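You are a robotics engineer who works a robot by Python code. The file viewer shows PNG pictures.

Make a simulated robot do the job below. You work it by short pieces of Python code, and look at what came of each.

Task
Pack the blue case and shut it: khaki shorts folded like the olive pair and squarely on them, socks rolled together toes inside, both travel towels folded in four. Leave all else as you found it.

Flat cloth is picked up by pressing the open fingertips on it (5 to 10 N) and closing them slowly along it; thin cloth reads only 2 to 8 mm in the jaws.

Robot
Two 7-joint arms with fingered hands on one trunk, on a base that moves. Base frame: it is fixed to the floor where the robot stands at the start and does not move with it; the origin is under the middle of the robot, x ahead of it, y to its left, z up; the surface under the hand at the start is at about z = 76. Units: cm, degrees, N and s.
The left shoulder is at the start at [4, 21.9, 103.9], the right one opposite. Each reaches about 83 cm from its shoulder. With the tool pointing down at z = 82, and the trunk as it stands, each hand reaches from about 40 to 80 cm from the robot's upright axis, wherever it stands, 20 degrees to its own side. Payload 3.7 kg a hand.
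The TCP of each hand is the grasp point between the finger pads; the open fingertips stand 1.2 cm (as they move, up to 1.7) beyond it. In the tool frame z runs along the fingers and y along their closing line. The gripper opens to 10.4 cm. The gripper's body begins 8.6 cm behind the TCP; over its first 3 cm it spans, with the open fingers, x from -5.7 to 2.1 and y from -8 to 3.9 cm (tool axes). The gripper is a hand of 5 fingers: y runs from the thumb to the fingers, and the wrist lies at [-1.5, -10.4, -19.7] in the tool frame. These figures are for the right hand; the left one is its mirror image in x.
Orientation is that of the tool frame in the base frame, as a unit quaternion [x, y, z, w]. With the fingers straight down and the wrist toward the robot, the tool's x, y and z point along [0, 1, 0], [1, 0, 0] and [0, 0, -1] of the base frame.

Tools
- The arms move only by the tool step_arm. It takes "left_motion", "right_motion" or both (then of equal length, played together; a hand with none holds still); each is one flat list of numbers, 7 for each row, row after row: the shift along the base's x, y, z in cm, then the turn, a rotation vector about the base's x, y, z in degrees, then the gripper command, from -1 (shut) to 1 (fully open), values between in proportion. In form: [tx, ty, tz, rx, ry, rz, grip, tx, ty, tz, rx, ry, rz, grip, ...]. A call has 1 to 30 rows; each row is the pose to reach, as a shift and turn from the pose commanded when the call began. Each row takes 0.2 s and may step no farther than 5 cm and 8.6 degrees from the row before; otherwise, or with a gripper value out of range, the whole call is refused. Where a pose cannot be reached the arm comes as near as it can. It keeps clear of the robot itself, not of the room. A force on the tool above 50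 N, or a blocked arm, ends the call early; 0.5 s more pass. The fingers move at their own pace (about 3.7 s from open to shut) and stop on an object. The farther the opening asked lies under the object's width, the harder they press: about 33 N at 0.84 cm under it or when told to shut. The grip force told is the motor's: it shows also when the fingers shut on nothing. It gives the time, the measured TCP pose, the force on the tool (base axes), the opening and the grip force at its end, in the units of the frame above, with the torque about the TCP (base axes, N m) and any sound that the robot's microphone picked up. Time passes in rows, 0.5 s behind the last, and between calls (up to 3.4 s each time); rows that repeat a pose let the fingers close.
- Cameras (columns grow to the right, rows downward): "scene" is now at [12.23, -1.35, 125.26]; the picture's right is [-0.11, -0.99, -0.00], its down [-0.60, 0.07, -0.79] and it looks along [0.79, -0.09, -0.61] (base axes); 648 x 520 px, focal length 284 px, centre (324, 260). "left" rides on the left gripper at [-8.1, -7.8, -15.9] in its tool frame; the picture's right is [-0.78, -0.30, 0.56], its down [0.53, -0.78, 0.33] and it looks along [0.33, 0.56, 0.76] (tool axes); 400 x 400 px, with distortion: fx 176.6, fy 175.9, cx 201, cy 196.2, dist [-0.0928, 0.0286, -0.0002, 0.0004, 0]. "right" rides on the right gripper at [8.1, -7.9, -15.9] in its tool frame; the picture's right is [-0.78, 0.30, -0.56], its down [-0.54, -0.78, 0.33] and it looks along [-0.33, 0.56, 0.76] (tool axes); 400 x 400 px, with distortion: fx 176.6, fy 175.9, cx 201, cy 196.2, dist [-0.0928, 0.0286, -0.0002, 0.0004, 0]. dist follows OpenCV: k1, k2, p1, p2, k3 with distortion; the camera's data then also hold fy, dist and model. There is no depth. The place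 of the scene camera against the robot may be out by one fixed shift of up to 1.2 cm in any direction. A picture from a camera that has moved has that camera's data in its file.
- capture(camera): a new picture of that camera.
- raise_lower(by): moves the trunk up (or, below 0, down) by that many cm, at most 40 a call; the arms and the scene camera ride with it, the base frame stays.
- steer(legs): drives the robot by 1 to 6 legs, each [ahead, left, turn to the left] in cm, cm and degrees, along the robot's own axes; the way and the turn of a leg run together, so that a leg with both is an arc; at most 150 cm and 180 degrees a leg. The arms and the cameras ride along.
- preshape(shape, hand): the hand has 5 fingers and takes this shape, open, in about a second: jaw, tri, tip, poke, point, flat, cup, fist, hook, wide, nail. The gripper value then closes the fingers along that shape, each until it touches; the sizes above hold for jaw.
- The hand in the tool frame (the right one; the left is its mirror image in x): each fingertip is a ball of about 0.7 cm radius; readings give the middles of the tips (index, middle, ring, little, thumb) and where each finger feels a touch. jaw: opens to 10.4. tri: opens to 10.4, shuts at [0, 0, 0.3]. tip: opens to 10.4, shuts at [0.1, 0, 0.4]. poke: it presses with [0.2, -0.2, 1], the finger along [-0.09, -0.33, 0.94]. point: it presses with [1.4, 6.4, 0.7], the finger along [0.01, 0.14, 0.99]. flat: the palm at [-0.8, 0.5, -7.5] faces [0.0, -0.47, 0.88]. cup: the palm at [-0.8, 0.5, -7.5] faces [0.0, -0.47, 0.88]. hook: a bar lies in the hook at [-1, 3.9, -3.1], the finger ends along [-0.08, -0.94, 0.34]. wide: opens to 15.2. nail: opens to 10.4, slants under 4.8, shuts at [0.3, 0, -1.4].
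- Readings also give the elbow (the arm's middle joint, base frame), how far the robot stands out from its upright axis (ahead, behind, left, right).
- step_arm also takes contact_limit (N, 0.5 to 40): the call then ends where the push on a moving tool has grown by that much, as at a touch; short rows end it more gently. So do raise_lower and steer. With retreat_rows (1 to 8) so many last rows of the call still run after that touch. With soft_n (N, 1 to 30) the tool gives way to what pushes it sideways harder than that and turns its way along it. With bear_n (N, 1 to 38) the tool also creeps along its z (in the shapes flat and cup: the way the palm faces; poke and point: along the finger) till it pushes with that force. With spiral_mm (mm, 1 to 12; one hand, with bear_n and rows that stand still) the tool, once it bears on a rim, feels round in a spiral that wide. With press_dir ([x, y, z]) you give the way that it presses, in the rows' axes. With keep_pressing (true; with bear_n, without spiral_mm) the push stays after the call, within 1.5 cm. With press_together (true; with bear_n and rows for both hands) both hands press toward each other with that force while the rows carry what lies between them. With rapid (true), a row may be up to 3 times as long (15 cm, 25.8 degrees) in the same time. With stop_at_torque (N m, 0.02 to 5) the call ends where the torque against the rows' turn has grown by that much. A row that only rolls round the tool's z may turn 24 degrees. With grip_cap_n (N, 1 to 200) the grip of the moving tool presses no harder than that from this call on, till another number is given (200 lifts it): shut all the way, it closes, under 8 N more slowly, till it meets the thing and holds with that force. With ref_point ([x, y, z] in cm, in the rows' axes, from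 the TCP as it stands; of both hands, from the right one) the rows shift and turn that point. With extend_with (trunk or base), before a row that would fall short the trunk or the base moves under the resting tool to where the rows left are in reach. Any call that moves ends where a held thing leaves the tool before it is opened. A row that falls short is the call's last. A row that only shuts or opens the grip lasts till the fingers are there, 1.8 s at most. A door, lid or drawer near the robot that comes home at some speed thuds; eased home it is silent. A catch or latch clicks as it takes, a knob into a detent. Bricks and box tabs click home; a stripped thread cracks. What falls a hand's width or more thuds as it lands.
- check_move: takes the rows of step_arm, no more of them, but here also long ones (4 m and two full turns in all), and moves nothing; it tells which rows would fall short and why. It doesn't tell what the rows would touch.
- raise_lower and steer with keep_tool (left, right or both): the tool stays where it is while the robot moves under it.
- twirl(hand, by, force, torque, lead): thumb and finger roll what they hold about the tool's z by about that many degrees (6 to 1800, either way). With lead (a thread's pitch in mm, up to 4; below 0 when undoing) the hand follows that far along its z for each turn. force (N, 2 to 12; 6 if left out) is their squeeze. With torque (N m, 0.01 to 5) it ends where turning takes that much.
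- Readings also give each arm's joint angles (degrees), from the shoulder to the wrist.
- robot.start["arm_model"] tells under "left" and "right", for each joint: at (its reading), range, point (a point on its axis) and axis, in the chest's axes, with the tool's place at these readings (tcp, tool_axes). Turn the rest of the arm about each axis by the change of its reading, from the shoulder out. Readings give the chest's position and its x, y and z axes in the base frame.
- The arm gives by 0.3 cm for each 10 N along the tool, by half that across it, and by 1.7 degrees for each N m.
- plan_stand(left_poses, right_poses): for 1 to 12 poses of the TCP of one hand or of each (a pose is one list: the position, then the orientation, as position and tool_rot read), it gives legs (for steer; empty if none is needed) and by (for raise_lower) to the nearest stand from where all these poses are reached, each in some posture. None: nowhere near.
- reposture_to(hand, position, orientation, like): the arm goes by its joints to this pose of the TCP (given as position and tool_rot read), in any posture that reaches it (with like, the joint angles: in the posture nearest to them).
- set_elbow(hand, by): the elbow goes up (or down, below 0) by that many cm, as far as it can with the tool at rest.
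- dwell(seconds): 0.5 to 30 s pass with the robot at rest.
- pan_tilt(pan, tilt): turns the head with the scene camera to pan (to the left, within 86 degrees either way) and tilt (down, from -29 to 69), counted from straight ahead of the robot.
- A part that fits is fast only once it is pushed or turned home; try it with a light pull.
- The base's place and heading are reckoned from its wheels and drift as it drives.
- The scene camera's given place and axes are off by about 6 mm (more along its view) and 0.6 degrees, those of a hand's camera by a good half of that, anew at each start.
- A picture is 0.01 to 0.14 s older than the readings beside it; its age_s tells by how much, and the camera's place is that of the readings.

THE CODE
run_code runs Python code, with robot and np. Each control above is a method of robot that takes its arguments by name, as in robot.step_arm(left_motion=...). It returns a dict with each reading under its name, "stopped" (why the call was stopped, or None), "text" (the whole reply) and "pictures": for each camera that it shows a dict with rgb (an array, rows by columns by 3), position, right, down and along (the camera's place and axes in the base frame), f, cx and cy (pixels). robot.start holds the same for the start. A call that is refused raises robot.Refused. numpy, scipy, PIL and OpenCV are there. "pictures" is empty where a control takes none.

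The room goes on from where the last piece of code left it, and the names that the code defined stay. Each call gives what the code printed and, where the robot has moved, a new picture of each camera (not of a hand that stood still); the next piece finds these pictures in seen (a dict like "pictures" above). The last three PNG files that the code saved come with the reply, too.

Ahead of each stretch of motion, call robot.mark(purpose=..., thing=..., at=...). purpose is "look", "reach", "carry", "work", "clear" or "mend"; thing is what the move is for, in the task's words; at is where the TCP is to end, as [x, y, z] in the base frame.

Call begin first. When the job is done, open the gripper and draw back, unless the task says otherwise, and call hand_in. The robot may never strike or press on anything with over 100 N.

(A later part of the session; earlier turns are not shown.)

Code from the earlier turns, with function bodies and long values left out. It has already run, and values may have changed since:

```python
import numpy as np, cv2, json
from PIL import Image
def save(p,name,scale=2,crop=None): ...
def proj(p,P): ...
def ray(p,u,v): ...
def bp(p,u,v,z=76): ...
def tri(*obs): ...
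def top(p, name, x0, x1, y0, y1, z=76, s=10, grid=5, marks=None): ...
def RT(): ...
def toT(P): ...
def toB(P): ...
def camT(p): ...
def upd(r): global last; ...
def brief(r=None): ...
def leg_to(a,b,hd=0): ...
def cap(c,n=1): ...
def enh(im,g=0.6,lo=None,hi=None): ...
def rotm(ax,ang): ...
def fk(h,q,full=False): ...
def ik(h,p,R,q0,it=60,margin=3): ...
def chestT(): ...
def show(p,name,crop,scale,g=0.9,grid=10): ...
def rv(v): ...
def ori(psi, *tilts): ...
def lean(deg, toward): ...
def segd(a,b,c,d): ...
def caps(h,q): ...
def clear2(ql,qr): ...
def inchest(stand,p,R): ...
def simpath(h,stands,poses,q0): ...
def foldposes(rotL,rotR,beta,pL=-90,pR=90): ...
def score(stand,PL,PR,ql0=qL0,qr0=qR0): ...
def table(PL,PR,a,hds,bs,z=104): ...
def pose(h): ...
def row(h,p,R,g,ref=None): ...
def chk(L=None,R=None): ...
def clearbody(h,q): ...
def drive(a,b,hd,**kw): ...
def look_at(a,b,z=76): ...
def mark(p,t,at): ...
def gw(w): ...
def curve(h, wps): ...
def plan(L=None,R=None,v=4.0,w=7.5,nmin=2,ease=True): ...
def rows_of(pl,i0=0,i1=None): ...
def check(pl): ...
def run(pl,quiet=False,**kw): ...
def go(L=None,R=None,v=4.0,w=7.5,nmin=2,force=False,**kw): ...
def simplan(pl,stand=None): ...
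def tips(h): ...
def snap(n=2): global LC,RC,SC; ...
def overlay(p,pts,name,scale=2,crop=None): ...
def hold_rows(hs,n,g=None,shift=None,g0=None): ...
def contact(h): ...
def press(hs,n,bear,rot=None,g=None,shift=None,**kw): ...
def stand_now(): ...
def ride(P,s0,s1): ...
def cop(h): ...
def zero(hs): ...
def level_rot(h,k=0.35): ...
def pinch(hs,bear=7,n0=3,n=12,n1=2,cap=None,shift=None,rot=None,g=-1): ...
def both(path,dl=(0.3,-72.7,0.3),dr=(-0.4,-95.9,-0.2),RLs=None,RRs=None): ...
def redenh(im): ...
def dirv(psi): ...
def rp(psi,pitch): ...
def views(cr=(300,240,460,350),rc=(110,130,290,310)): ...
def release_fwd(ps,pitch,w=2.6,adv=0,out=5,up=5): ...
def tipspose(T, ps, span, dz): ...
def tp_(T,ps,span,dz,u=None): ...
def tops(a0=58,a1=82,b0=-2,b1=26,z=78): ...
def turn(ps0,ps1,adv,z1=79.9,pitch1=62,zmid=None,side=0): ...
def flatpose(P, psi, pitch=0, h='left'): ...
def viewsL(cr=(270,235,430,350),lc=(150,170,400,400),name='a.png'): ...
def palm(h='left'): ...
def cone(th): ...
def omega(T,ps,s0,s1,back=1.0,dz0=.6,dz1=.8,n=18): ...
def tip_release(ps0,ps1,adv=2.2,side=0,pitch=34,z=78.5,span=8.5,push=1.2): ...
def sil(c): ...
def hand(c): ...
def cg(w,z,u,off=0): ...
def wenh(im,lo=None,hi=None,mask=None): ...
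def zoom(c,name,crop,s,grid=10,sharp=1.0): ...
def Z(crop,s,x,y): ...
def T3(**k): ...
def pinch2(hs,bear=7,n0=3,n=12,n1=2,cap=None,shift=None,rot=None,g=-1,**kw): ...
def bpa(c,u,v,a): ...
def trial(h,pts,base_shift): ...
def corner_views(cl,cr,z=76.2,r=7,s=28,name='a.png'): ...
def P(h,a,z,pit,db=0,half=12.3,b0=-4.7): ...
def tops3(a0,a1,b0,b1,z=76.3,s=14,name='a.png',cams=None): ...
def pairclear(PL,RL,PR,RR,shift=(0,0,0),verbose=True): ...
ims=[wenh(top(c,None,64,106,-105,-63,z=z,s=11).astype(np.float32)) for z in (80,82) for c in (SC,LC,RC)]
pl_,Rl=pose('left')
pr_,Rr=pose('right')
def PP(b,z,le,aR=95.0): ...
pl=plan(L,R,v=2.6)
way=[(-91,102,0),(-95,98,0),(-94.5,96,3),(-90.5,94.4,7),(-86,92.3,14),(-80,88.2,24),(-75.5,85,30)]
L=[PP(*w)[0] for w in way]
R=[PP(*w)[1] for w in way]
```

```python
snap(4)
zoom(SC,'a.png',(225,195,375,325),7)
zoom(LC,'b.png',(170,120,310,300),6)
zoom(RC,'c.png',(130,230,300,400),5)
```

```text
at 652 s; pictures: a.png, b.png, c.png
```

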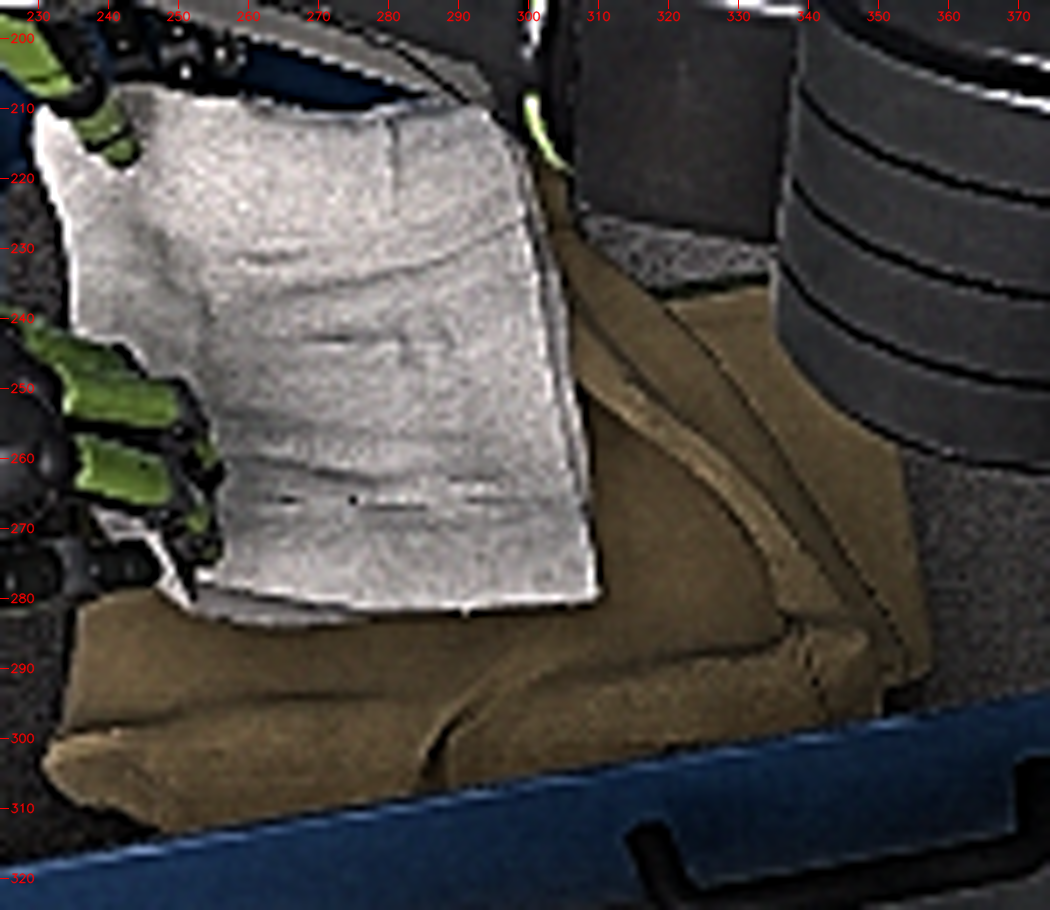

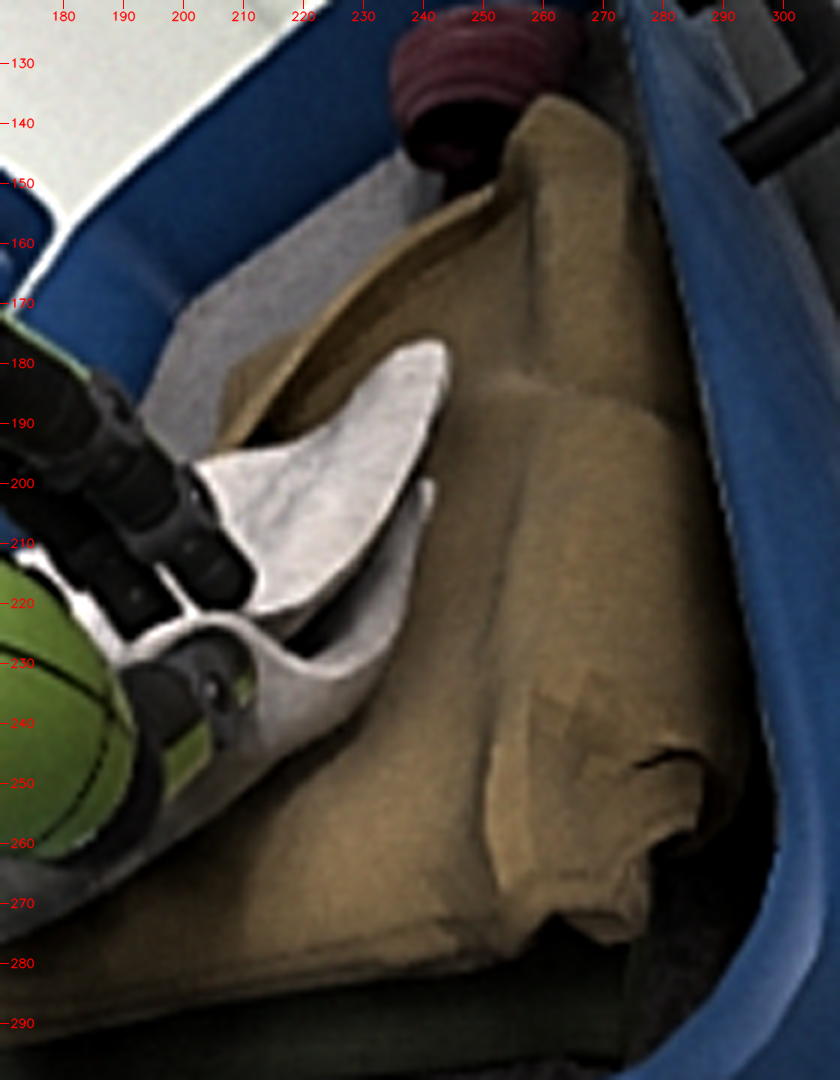

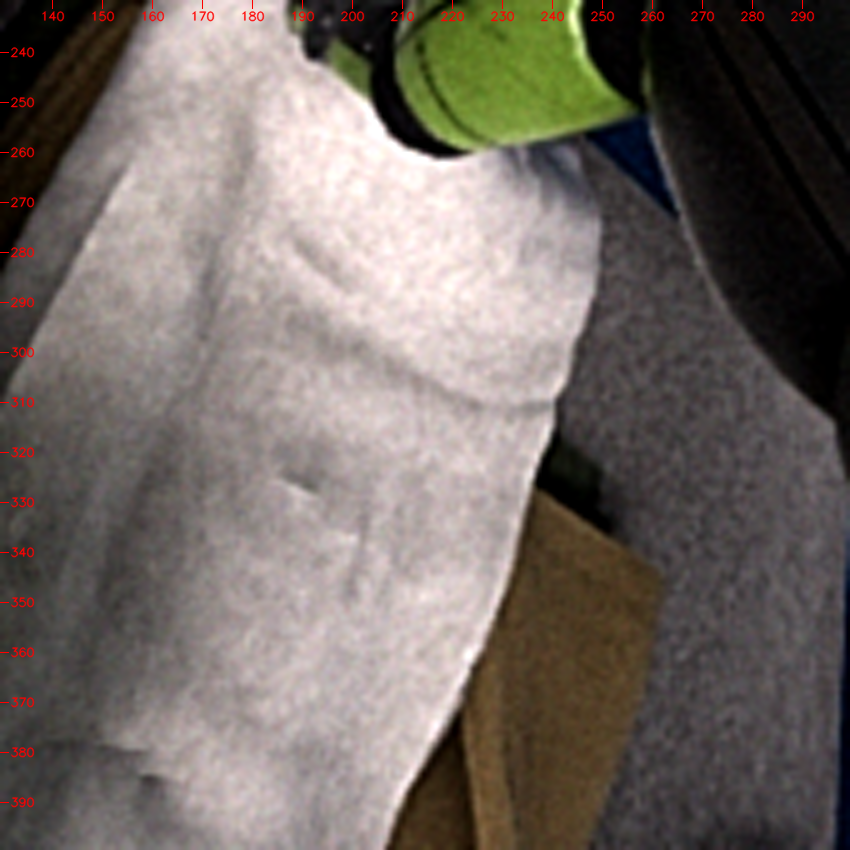

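```python
mark('mend','khaki shorts: brush the rolled edge back, lift the white towel',(95,-97,102))
way=[(-82,89.5,18),(-89,92.6,4),(-96,93.5,0),(-101,95,0),(-101.5,99,0),(-99,103,0)]
L=[PP(*w)[0] for w in way];R=[PP(*w)[1] for w in way]
go(L,R,v=2.6)
snap(2)
top(SC,'a.png',62,108,-110,-60,z=82,s=18)
zoom(LC,'b.png',(130,130,330,380),4)
```

```text
t=656.9 stop=None base(T)=[ 30.4 -82.1] hd=0.1 chest z=118.4
 left T=[ 76.34 -98.67 103.74] w=0.84 gf=22.0 F=[-0.5  0.5 -0.3] q=[83.9, 2.6, -73.4, 87.9, 70.3, -68.6, 0.1]
 right T=[ 94.92 -99.13 102.99] w=0.72 gf=22.2 F=[-0.6  0.  -0.6] q=[84.6, 32.0, -71.9, 77.0, 59.2, -75.6, 39.4]
at 661 s; pictures: scene, right, left, a.png, b.png
```

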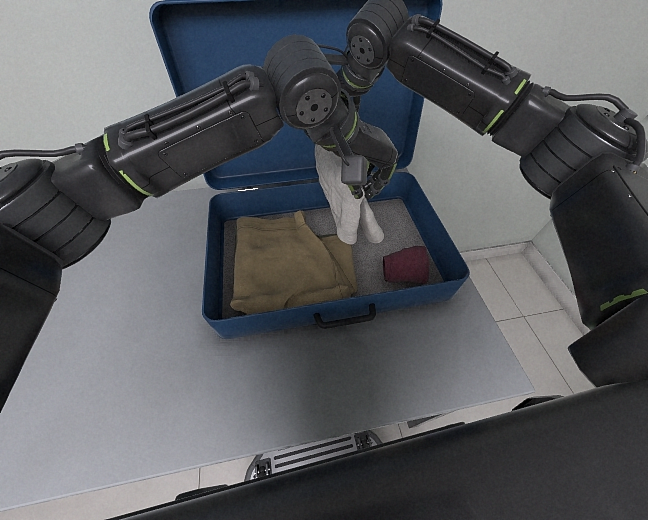

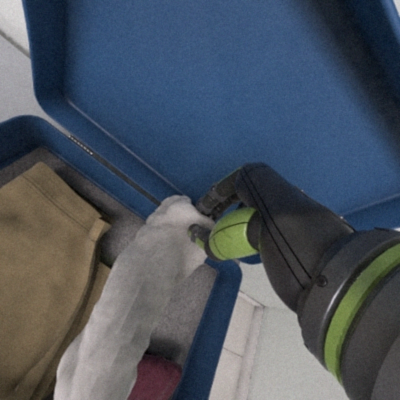

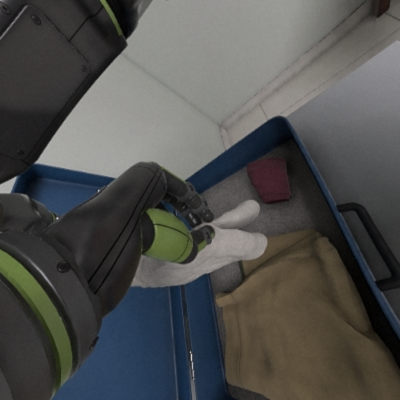

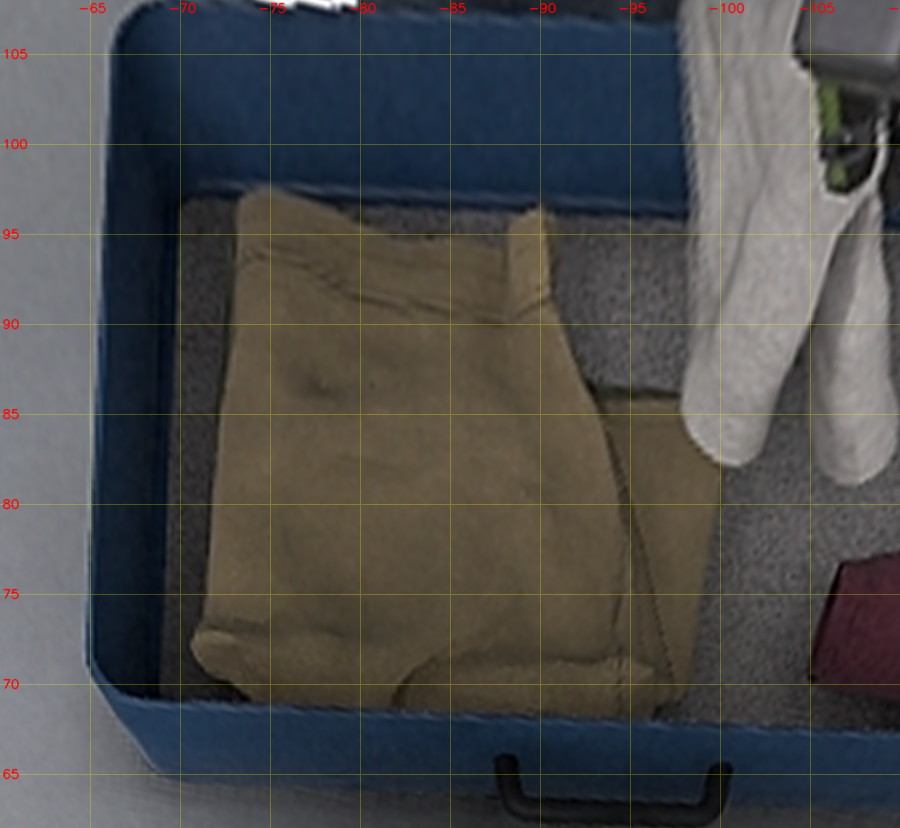

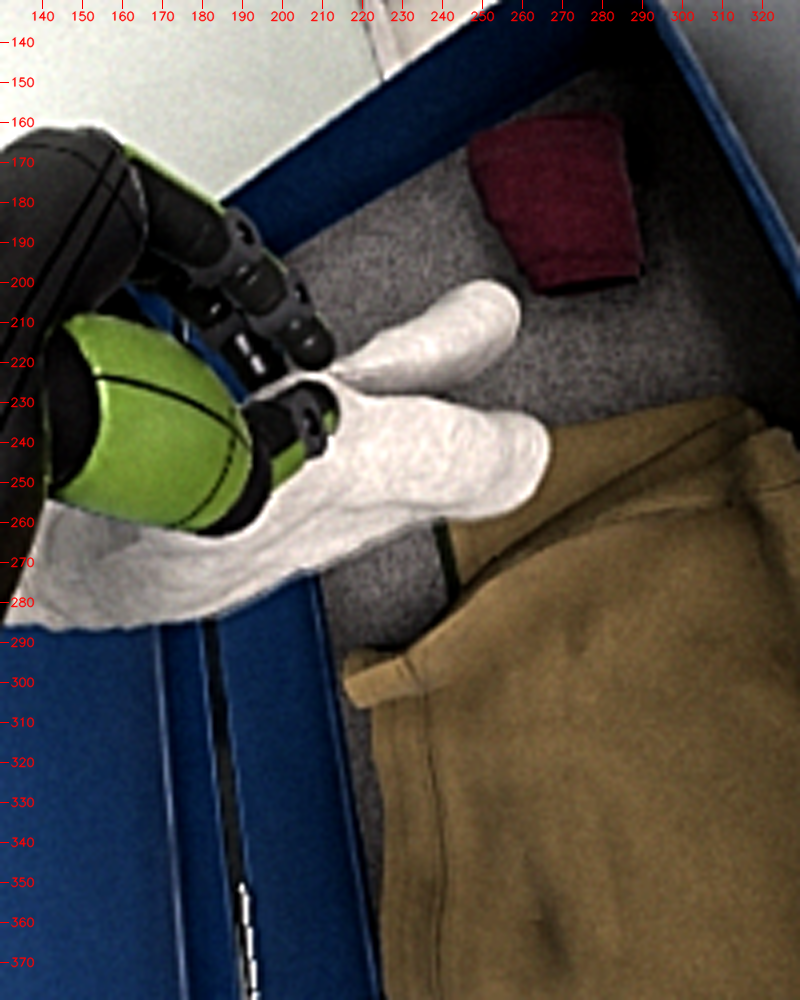

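```python
mark('carry','white travel towel',(94.5,-72.5,85))
drive(31.5,-76,0)
way=[(-89.5,99.5,0),(-87,96.6,3),(-84.5,94.6,6),(-81.5,92.4,10),(-76.5,88.5,17),(-72.7,85.2,22)]
L=[PP(*w,aR=94.6)[0] for w in way];R=[PP(*w,aR=94.6)[1] for w in way]
go(L,R,v=2.6)
snap(3)
top(SC,'a.png',62,108,-105,-60,z=83,s=18)
zoom(LC,'b.png',(150,120,330,330),4)
```

```text
t=662.5 stop=None base(T)=[ 31.5 -75.9] hd=0.2 chest z=118.4
 left T=[ 77.5  -92.52 103.77] w=0.84 gf=21.5 F=[-0.8  0.4 -0.1] q=[83.9, 2.6, -73.4, 87.8, 70.3, -68.6, 0.1]
 right T=[ 96.04 -93.01 103.01] w=0.72 gf=21.7 F=[-0.2  0.2 -0.2] q=[84.6, 32.1, -71.9, 77.0, 59.2, -75.5, 39.4]
t=666.9 stop=None base(T)=[ 31.5 -76. ] hd=0.1 chest z=118.3
 left T=[ 75.98 -72.61  85.98] w=0.68 gf=21.8 F=[-0.4  0.3  0.2] q=[51.3, 46.7, -74.5, 106.3, 88.5, -27.9, -40.4]
 right T=[ 94.59 -73.11  85.23] w=0.72 gf=22.1 F=[-0.3  0.  -0.5] q=[71.9, 0.3, -83.6, 55.3, 38.7, -67.1, 57.1]
at 667 s; pictures: scene, right, left, a.png, b.png
```

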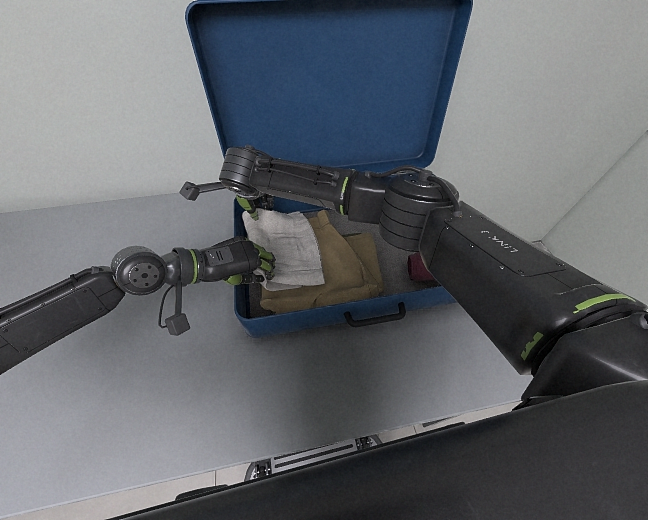

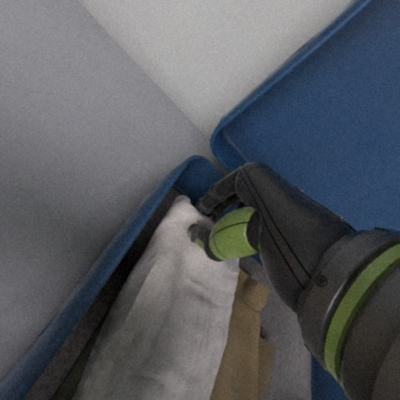

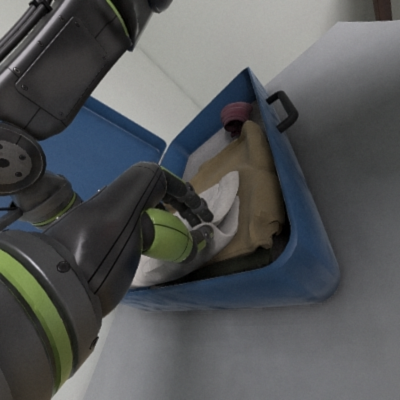

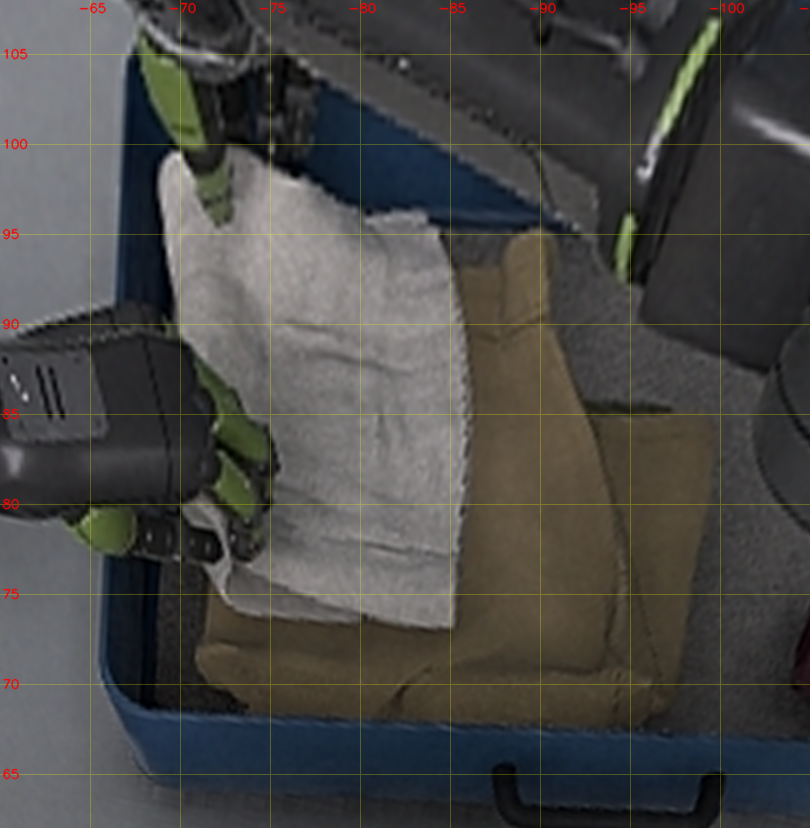

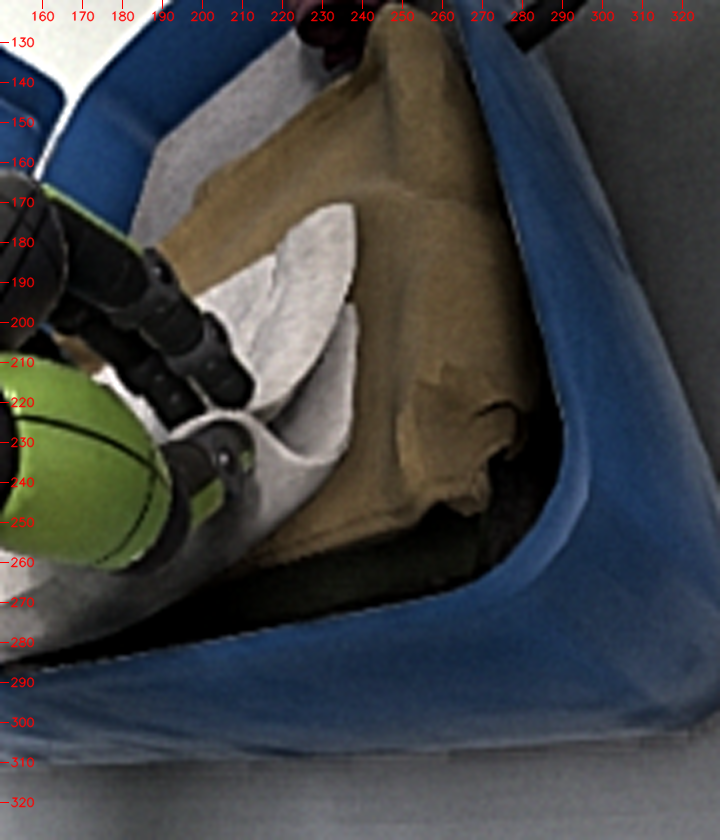

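```python
X,_=tri((SC,324,284),(LC,237,171));print(X,_)
for z in (80.5,81,81.5,82,82.5): print(z,bp(LC,237.5,195,z).round(1))
zoom(SC,'a.png',(235,195,345,305),9)
zoom(LC,'b.png',(195,160,255,245),12)
zoom(RC,'c.png',(130,180,290,400),4.5)
```

```text
[ 73.8972627  -85.23413316  81.71203943] [[-0.2, -0.8], [1.2, -0.3]]
80.5 [ 75.2 -81.4  80.5]
81 [ 74.8 -80.8  81. ]
81.5 [ 74.5 -80.2  81.5]
82 [ 74.1 -79.6  82. ]
82.5 [ 73.7 -79.   82.5]
at 667 s; pictures: a.png, b.png, c.png
```

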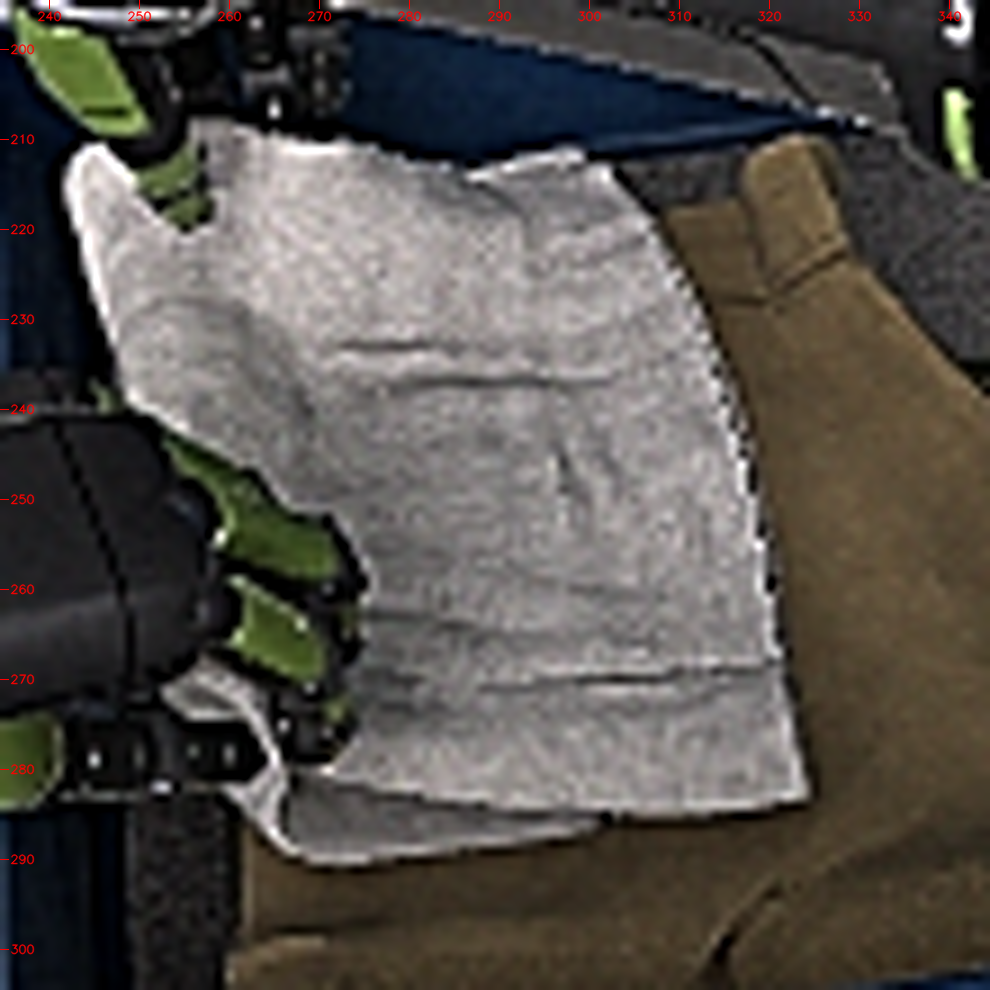

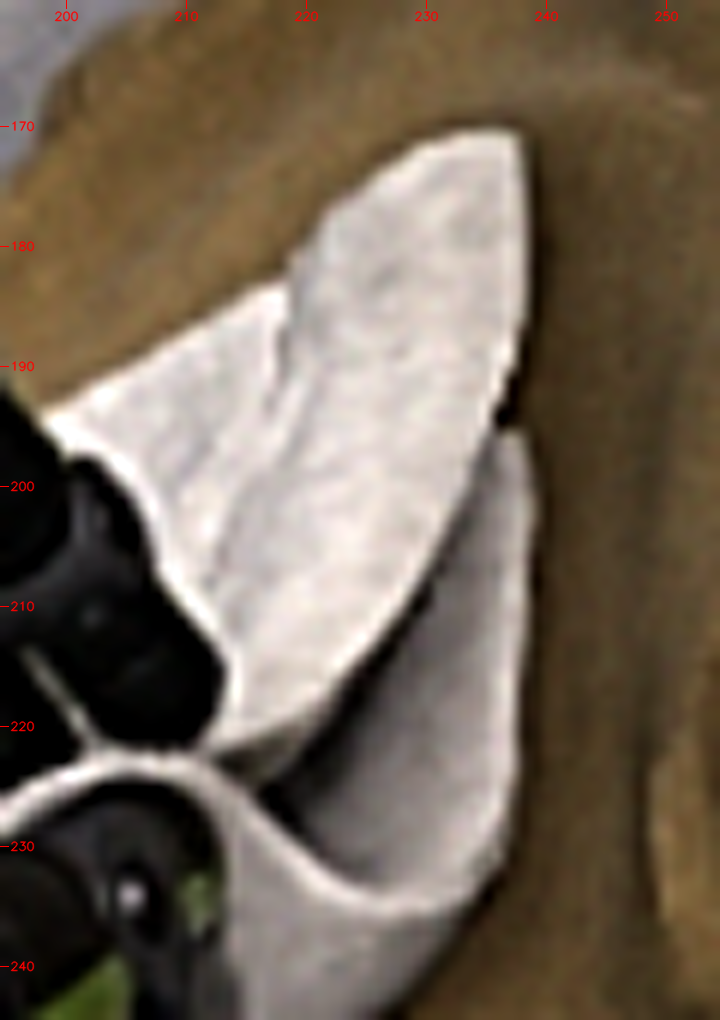

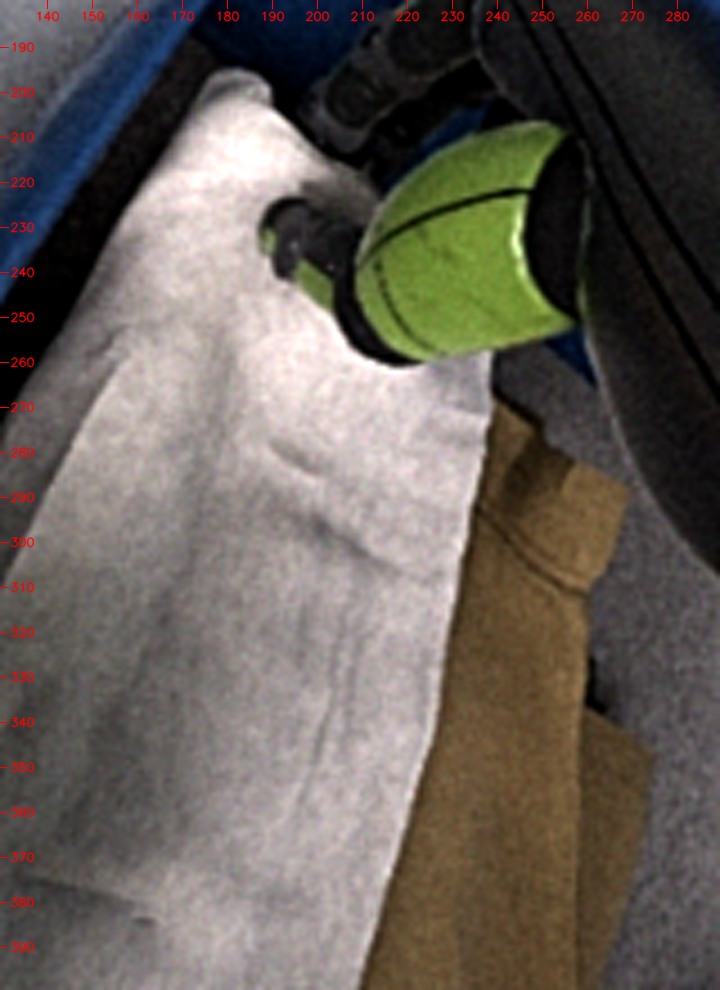

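```python
def PQ(b,z,leL,leR,aR=94.6,dzl=.8):
    return ((aR-18.6,b+.3,z+dzl),rv(lean(leL,90))@Rl,None),((aR,b-.2,z),rv(lean(leR,-90))@Rr,None)
way=[(-76,91,12,0),(-78.5,97.5,3,3),(-81,97,0,8),(-85,95,0,16),(-89.5,92.5,0,26),(-95,88.3,-3,40),(-99.5,84.5,-6,50)]
L=[PQ(*w)[0] for w in way];R=[PQ(*w)[1] for w in way]
pl=plan(L,R,v=2.6);print(check(pl));simplan(pl)
```

```text
(17, 'every row is in reach')
clear [4, 4, 4, 4, 4, 4, 4, 4, 5, 5, 5, 5, 6, 6, 6, 7, 7]
[ 70. -12. -89.  67.  57. -55.  -1.] [ 47.  37. -43.  50. 113. -47. -14.]
at 667 s; pictures: scene
```

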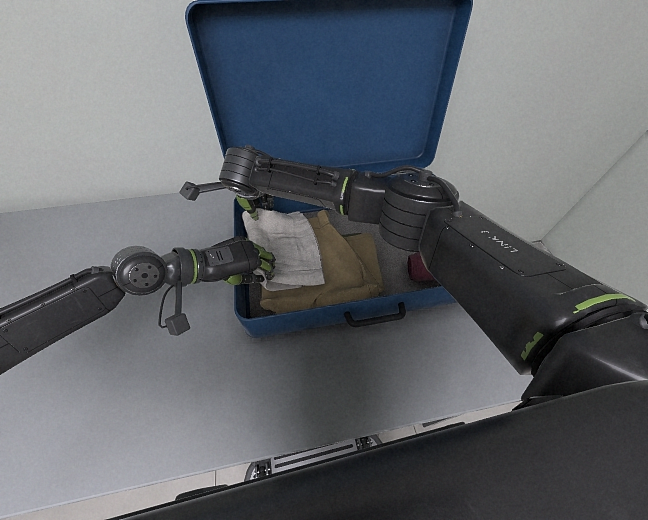

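```python
mark('mend','white travel towel: even the two halves',(94.6,-99.5,84.8))
way=[(-76,91,12,0),(-78.5,97.5,3,3),(-81,97,0,8),(-85,95,0,16),(-89.5,92.5,0,26),(-95,88.3,-3,40),(-99,85,-6,50)]
L=[PQ(*w)[0] for w in way];R=[PQ(*w)[1] for w in way]
go(L,R,v=2.6)
snap(3)
top(SC,'a.png',62,108,-112,-66,z=82,s=18)
zoom(LC,'b.png',(150,150,330,360),4)
zoom(RC,'c.png',(60,100,300,400),3)
```

```text
t=671.3 stop=None base(T)=[ 31.5 -76. ] hd=0.1 chest z=118.3
 left T=[ 75.98 -98.8   85.88] w=0.68 gf=22.0 F=[-0.4  0.5 -0.2] q=[70.1, -10.4, -88.3, 70.7, 55.9, -56.6, 1.1]
 right T=[ 94.59 -99.37  84.94] w=0.72 gf=22.0 F=[-1.3  0.  -0.3] q=[46.2, 37.1, -42.3, 53.1, 109.3, -46.9, -9.7]
at 672 s; pictures: scene, right, left, a.png, b.png, c.png
```

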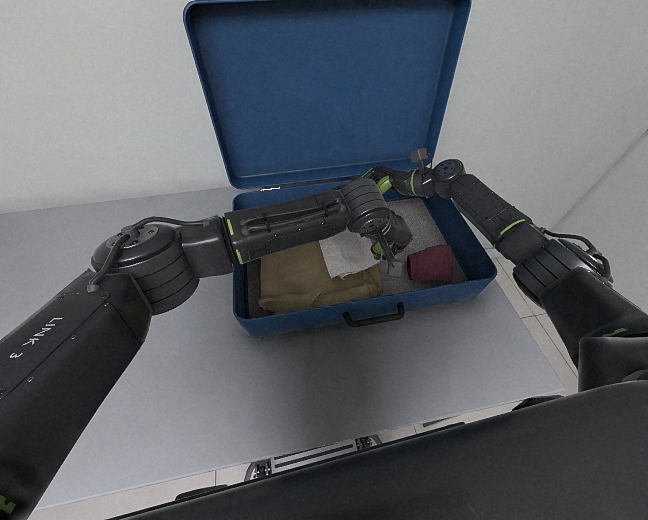

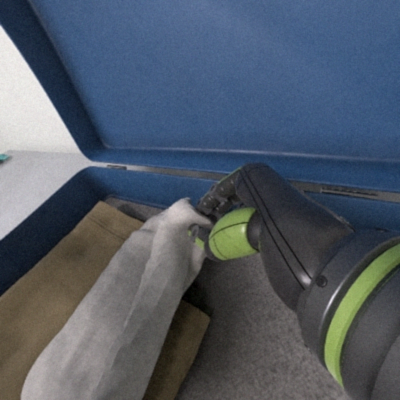

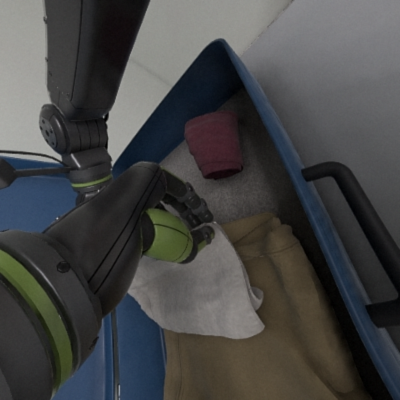

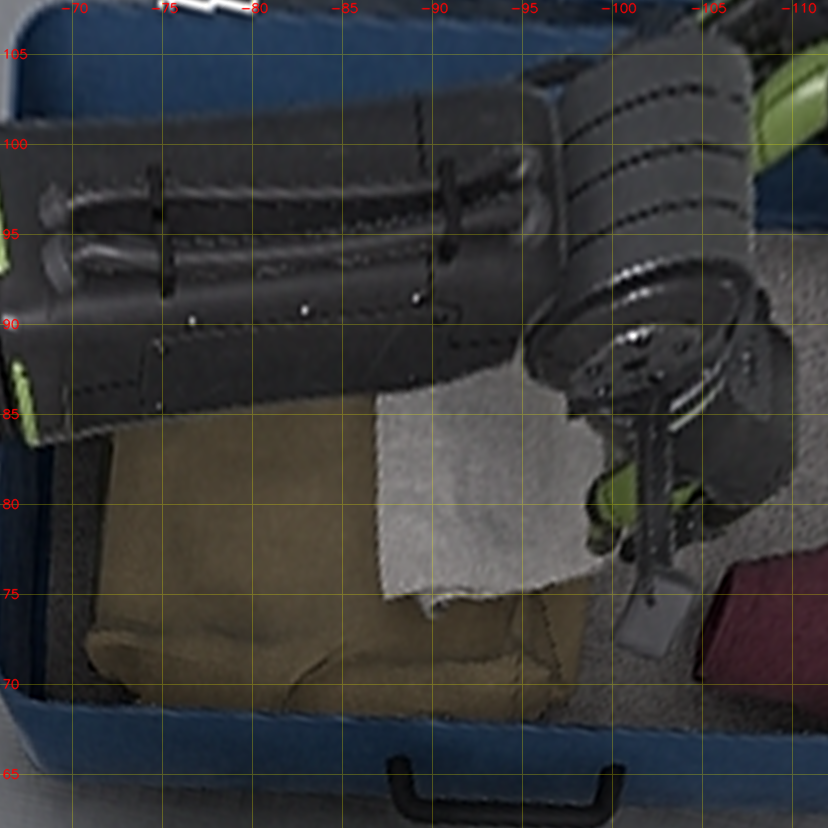

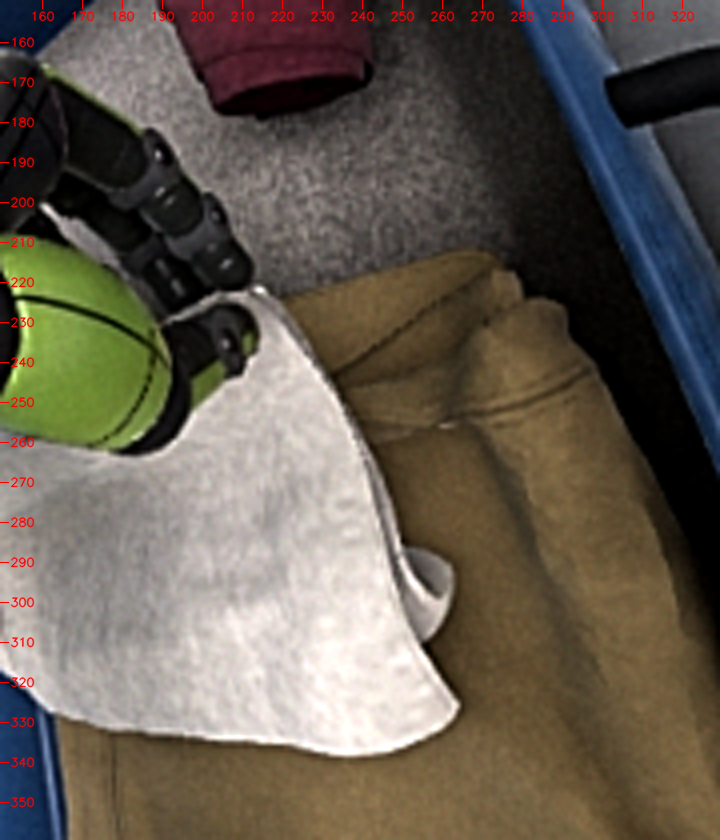

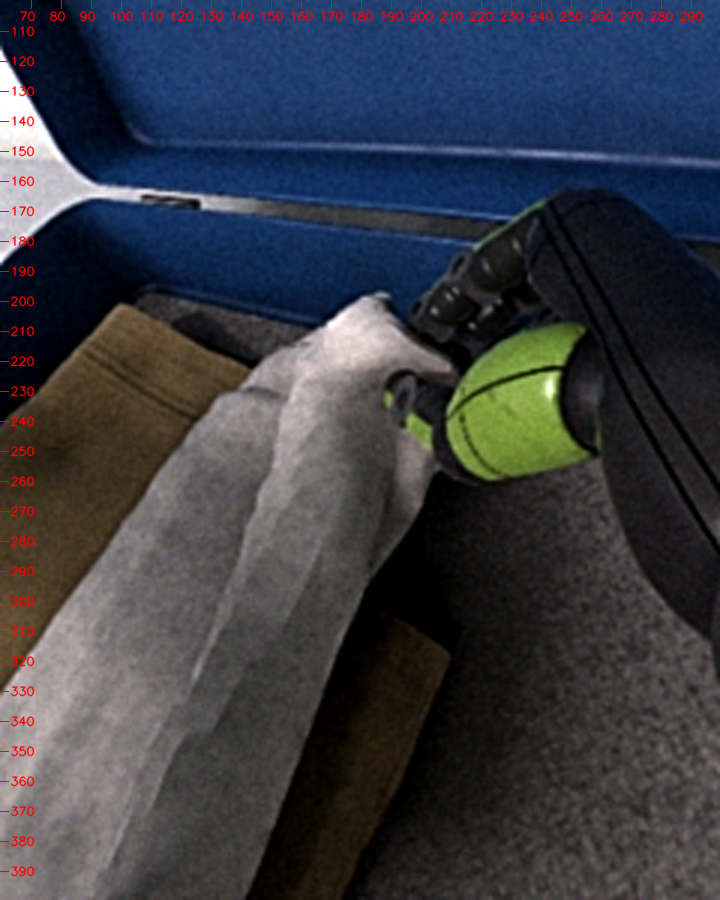

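```python
snap(5)
zoom(LC,'a.png',(215,255,290,345),11)
zoom(SC,'b.png',(310,230,390,295),12)
print(tri((SC,331,278),(LC,264,326)))
```

```text
(array([ 75.30105803, -87.53948886,  80.9434028 ]), [[-0.0, -0.1], [0.3, -0.1]])
at 672 s; pictures: a.png, b.png
```

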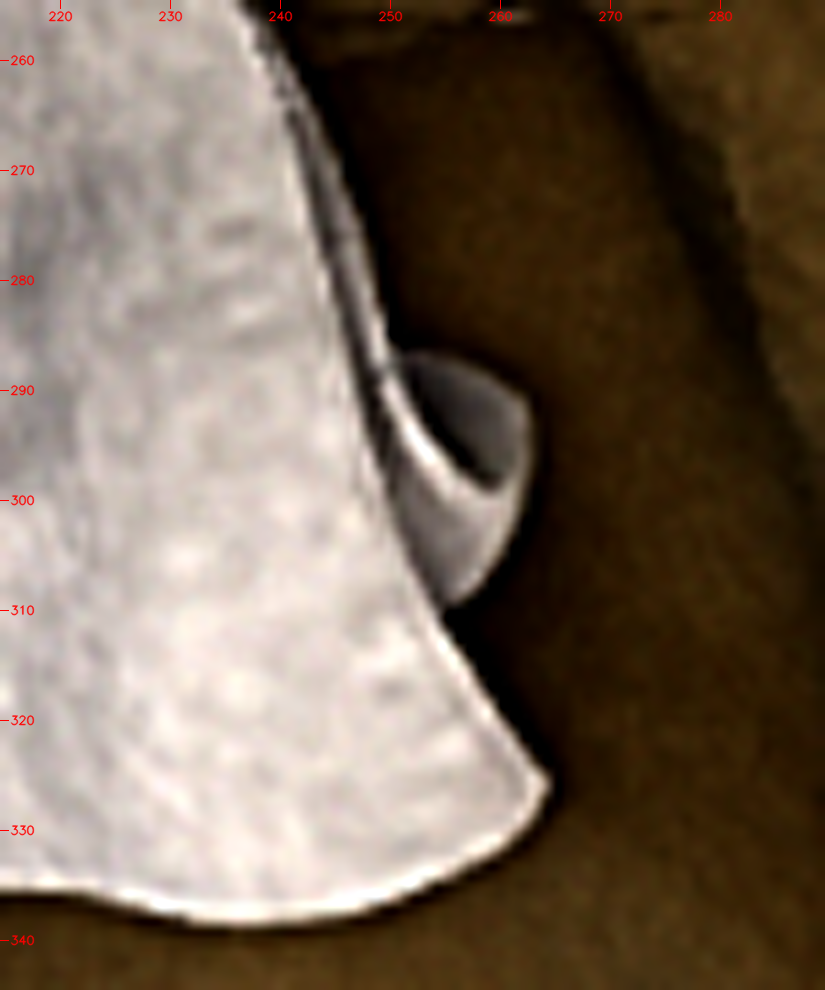

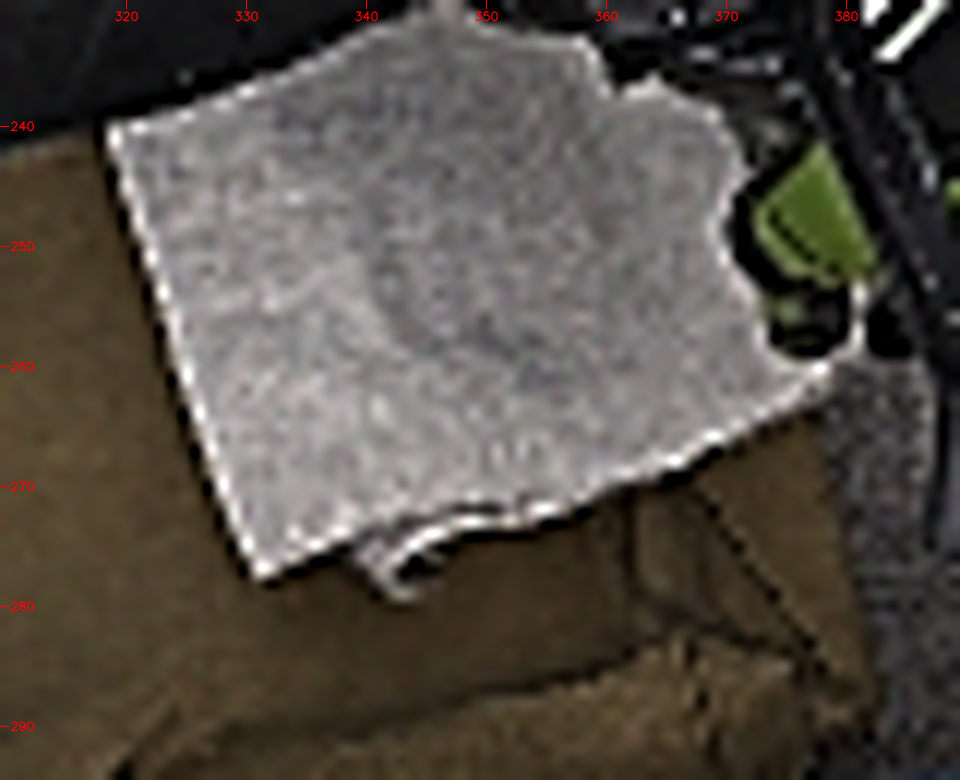

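```python
mark('mend','white travel towel: uncurl the lower hem',(94.6,-100,84.5))
way=[(-98,92,-2,30),(-94.5,98.7,0,14),(-86,99.3,0,4),(-80,97,0,3),(-78.5,93.6,0,5),(-81.5,91.8,0,10),(-91.5,91,0,26),(-96,88.7,-3,38),(-99.3,85.5,-6,48)]
L=[PQ(*w)[0] for w in way];R=[PQ(*w)[1] for w in way]
go(L,R,v=2.6)
snap(3)
top(SC,'a.png',62,108,-112,-66,z=82,s=18)
zoom(LC,'b.png',(150,180,330,380),4)
zoom(RC,'c.png',(20,140,260,400),3)
```

```text
t=677.0 stop=None base(T)=[ 31.5 -76. ] hd=0.1 chest z=118.5
 left T=[ 75.97 -99.    86.27] w=0.68 gf=22.3 F=[-0.6  0.8  0.3] q=[71.7, -10.6, -89.7, 70.1, 58.3, -55.4, 1.1]
 right T=[ 94.59 -99.48  85.53] w=0.65 gf=22.1 F=[-0.9  0.1 -0.6] q=[47.5, 38.9, -46.1, 55.3, 110.2, -44.9, -8.9]
at 678 s; pictures: scene, right, left, a.png, b.png, c.png
```

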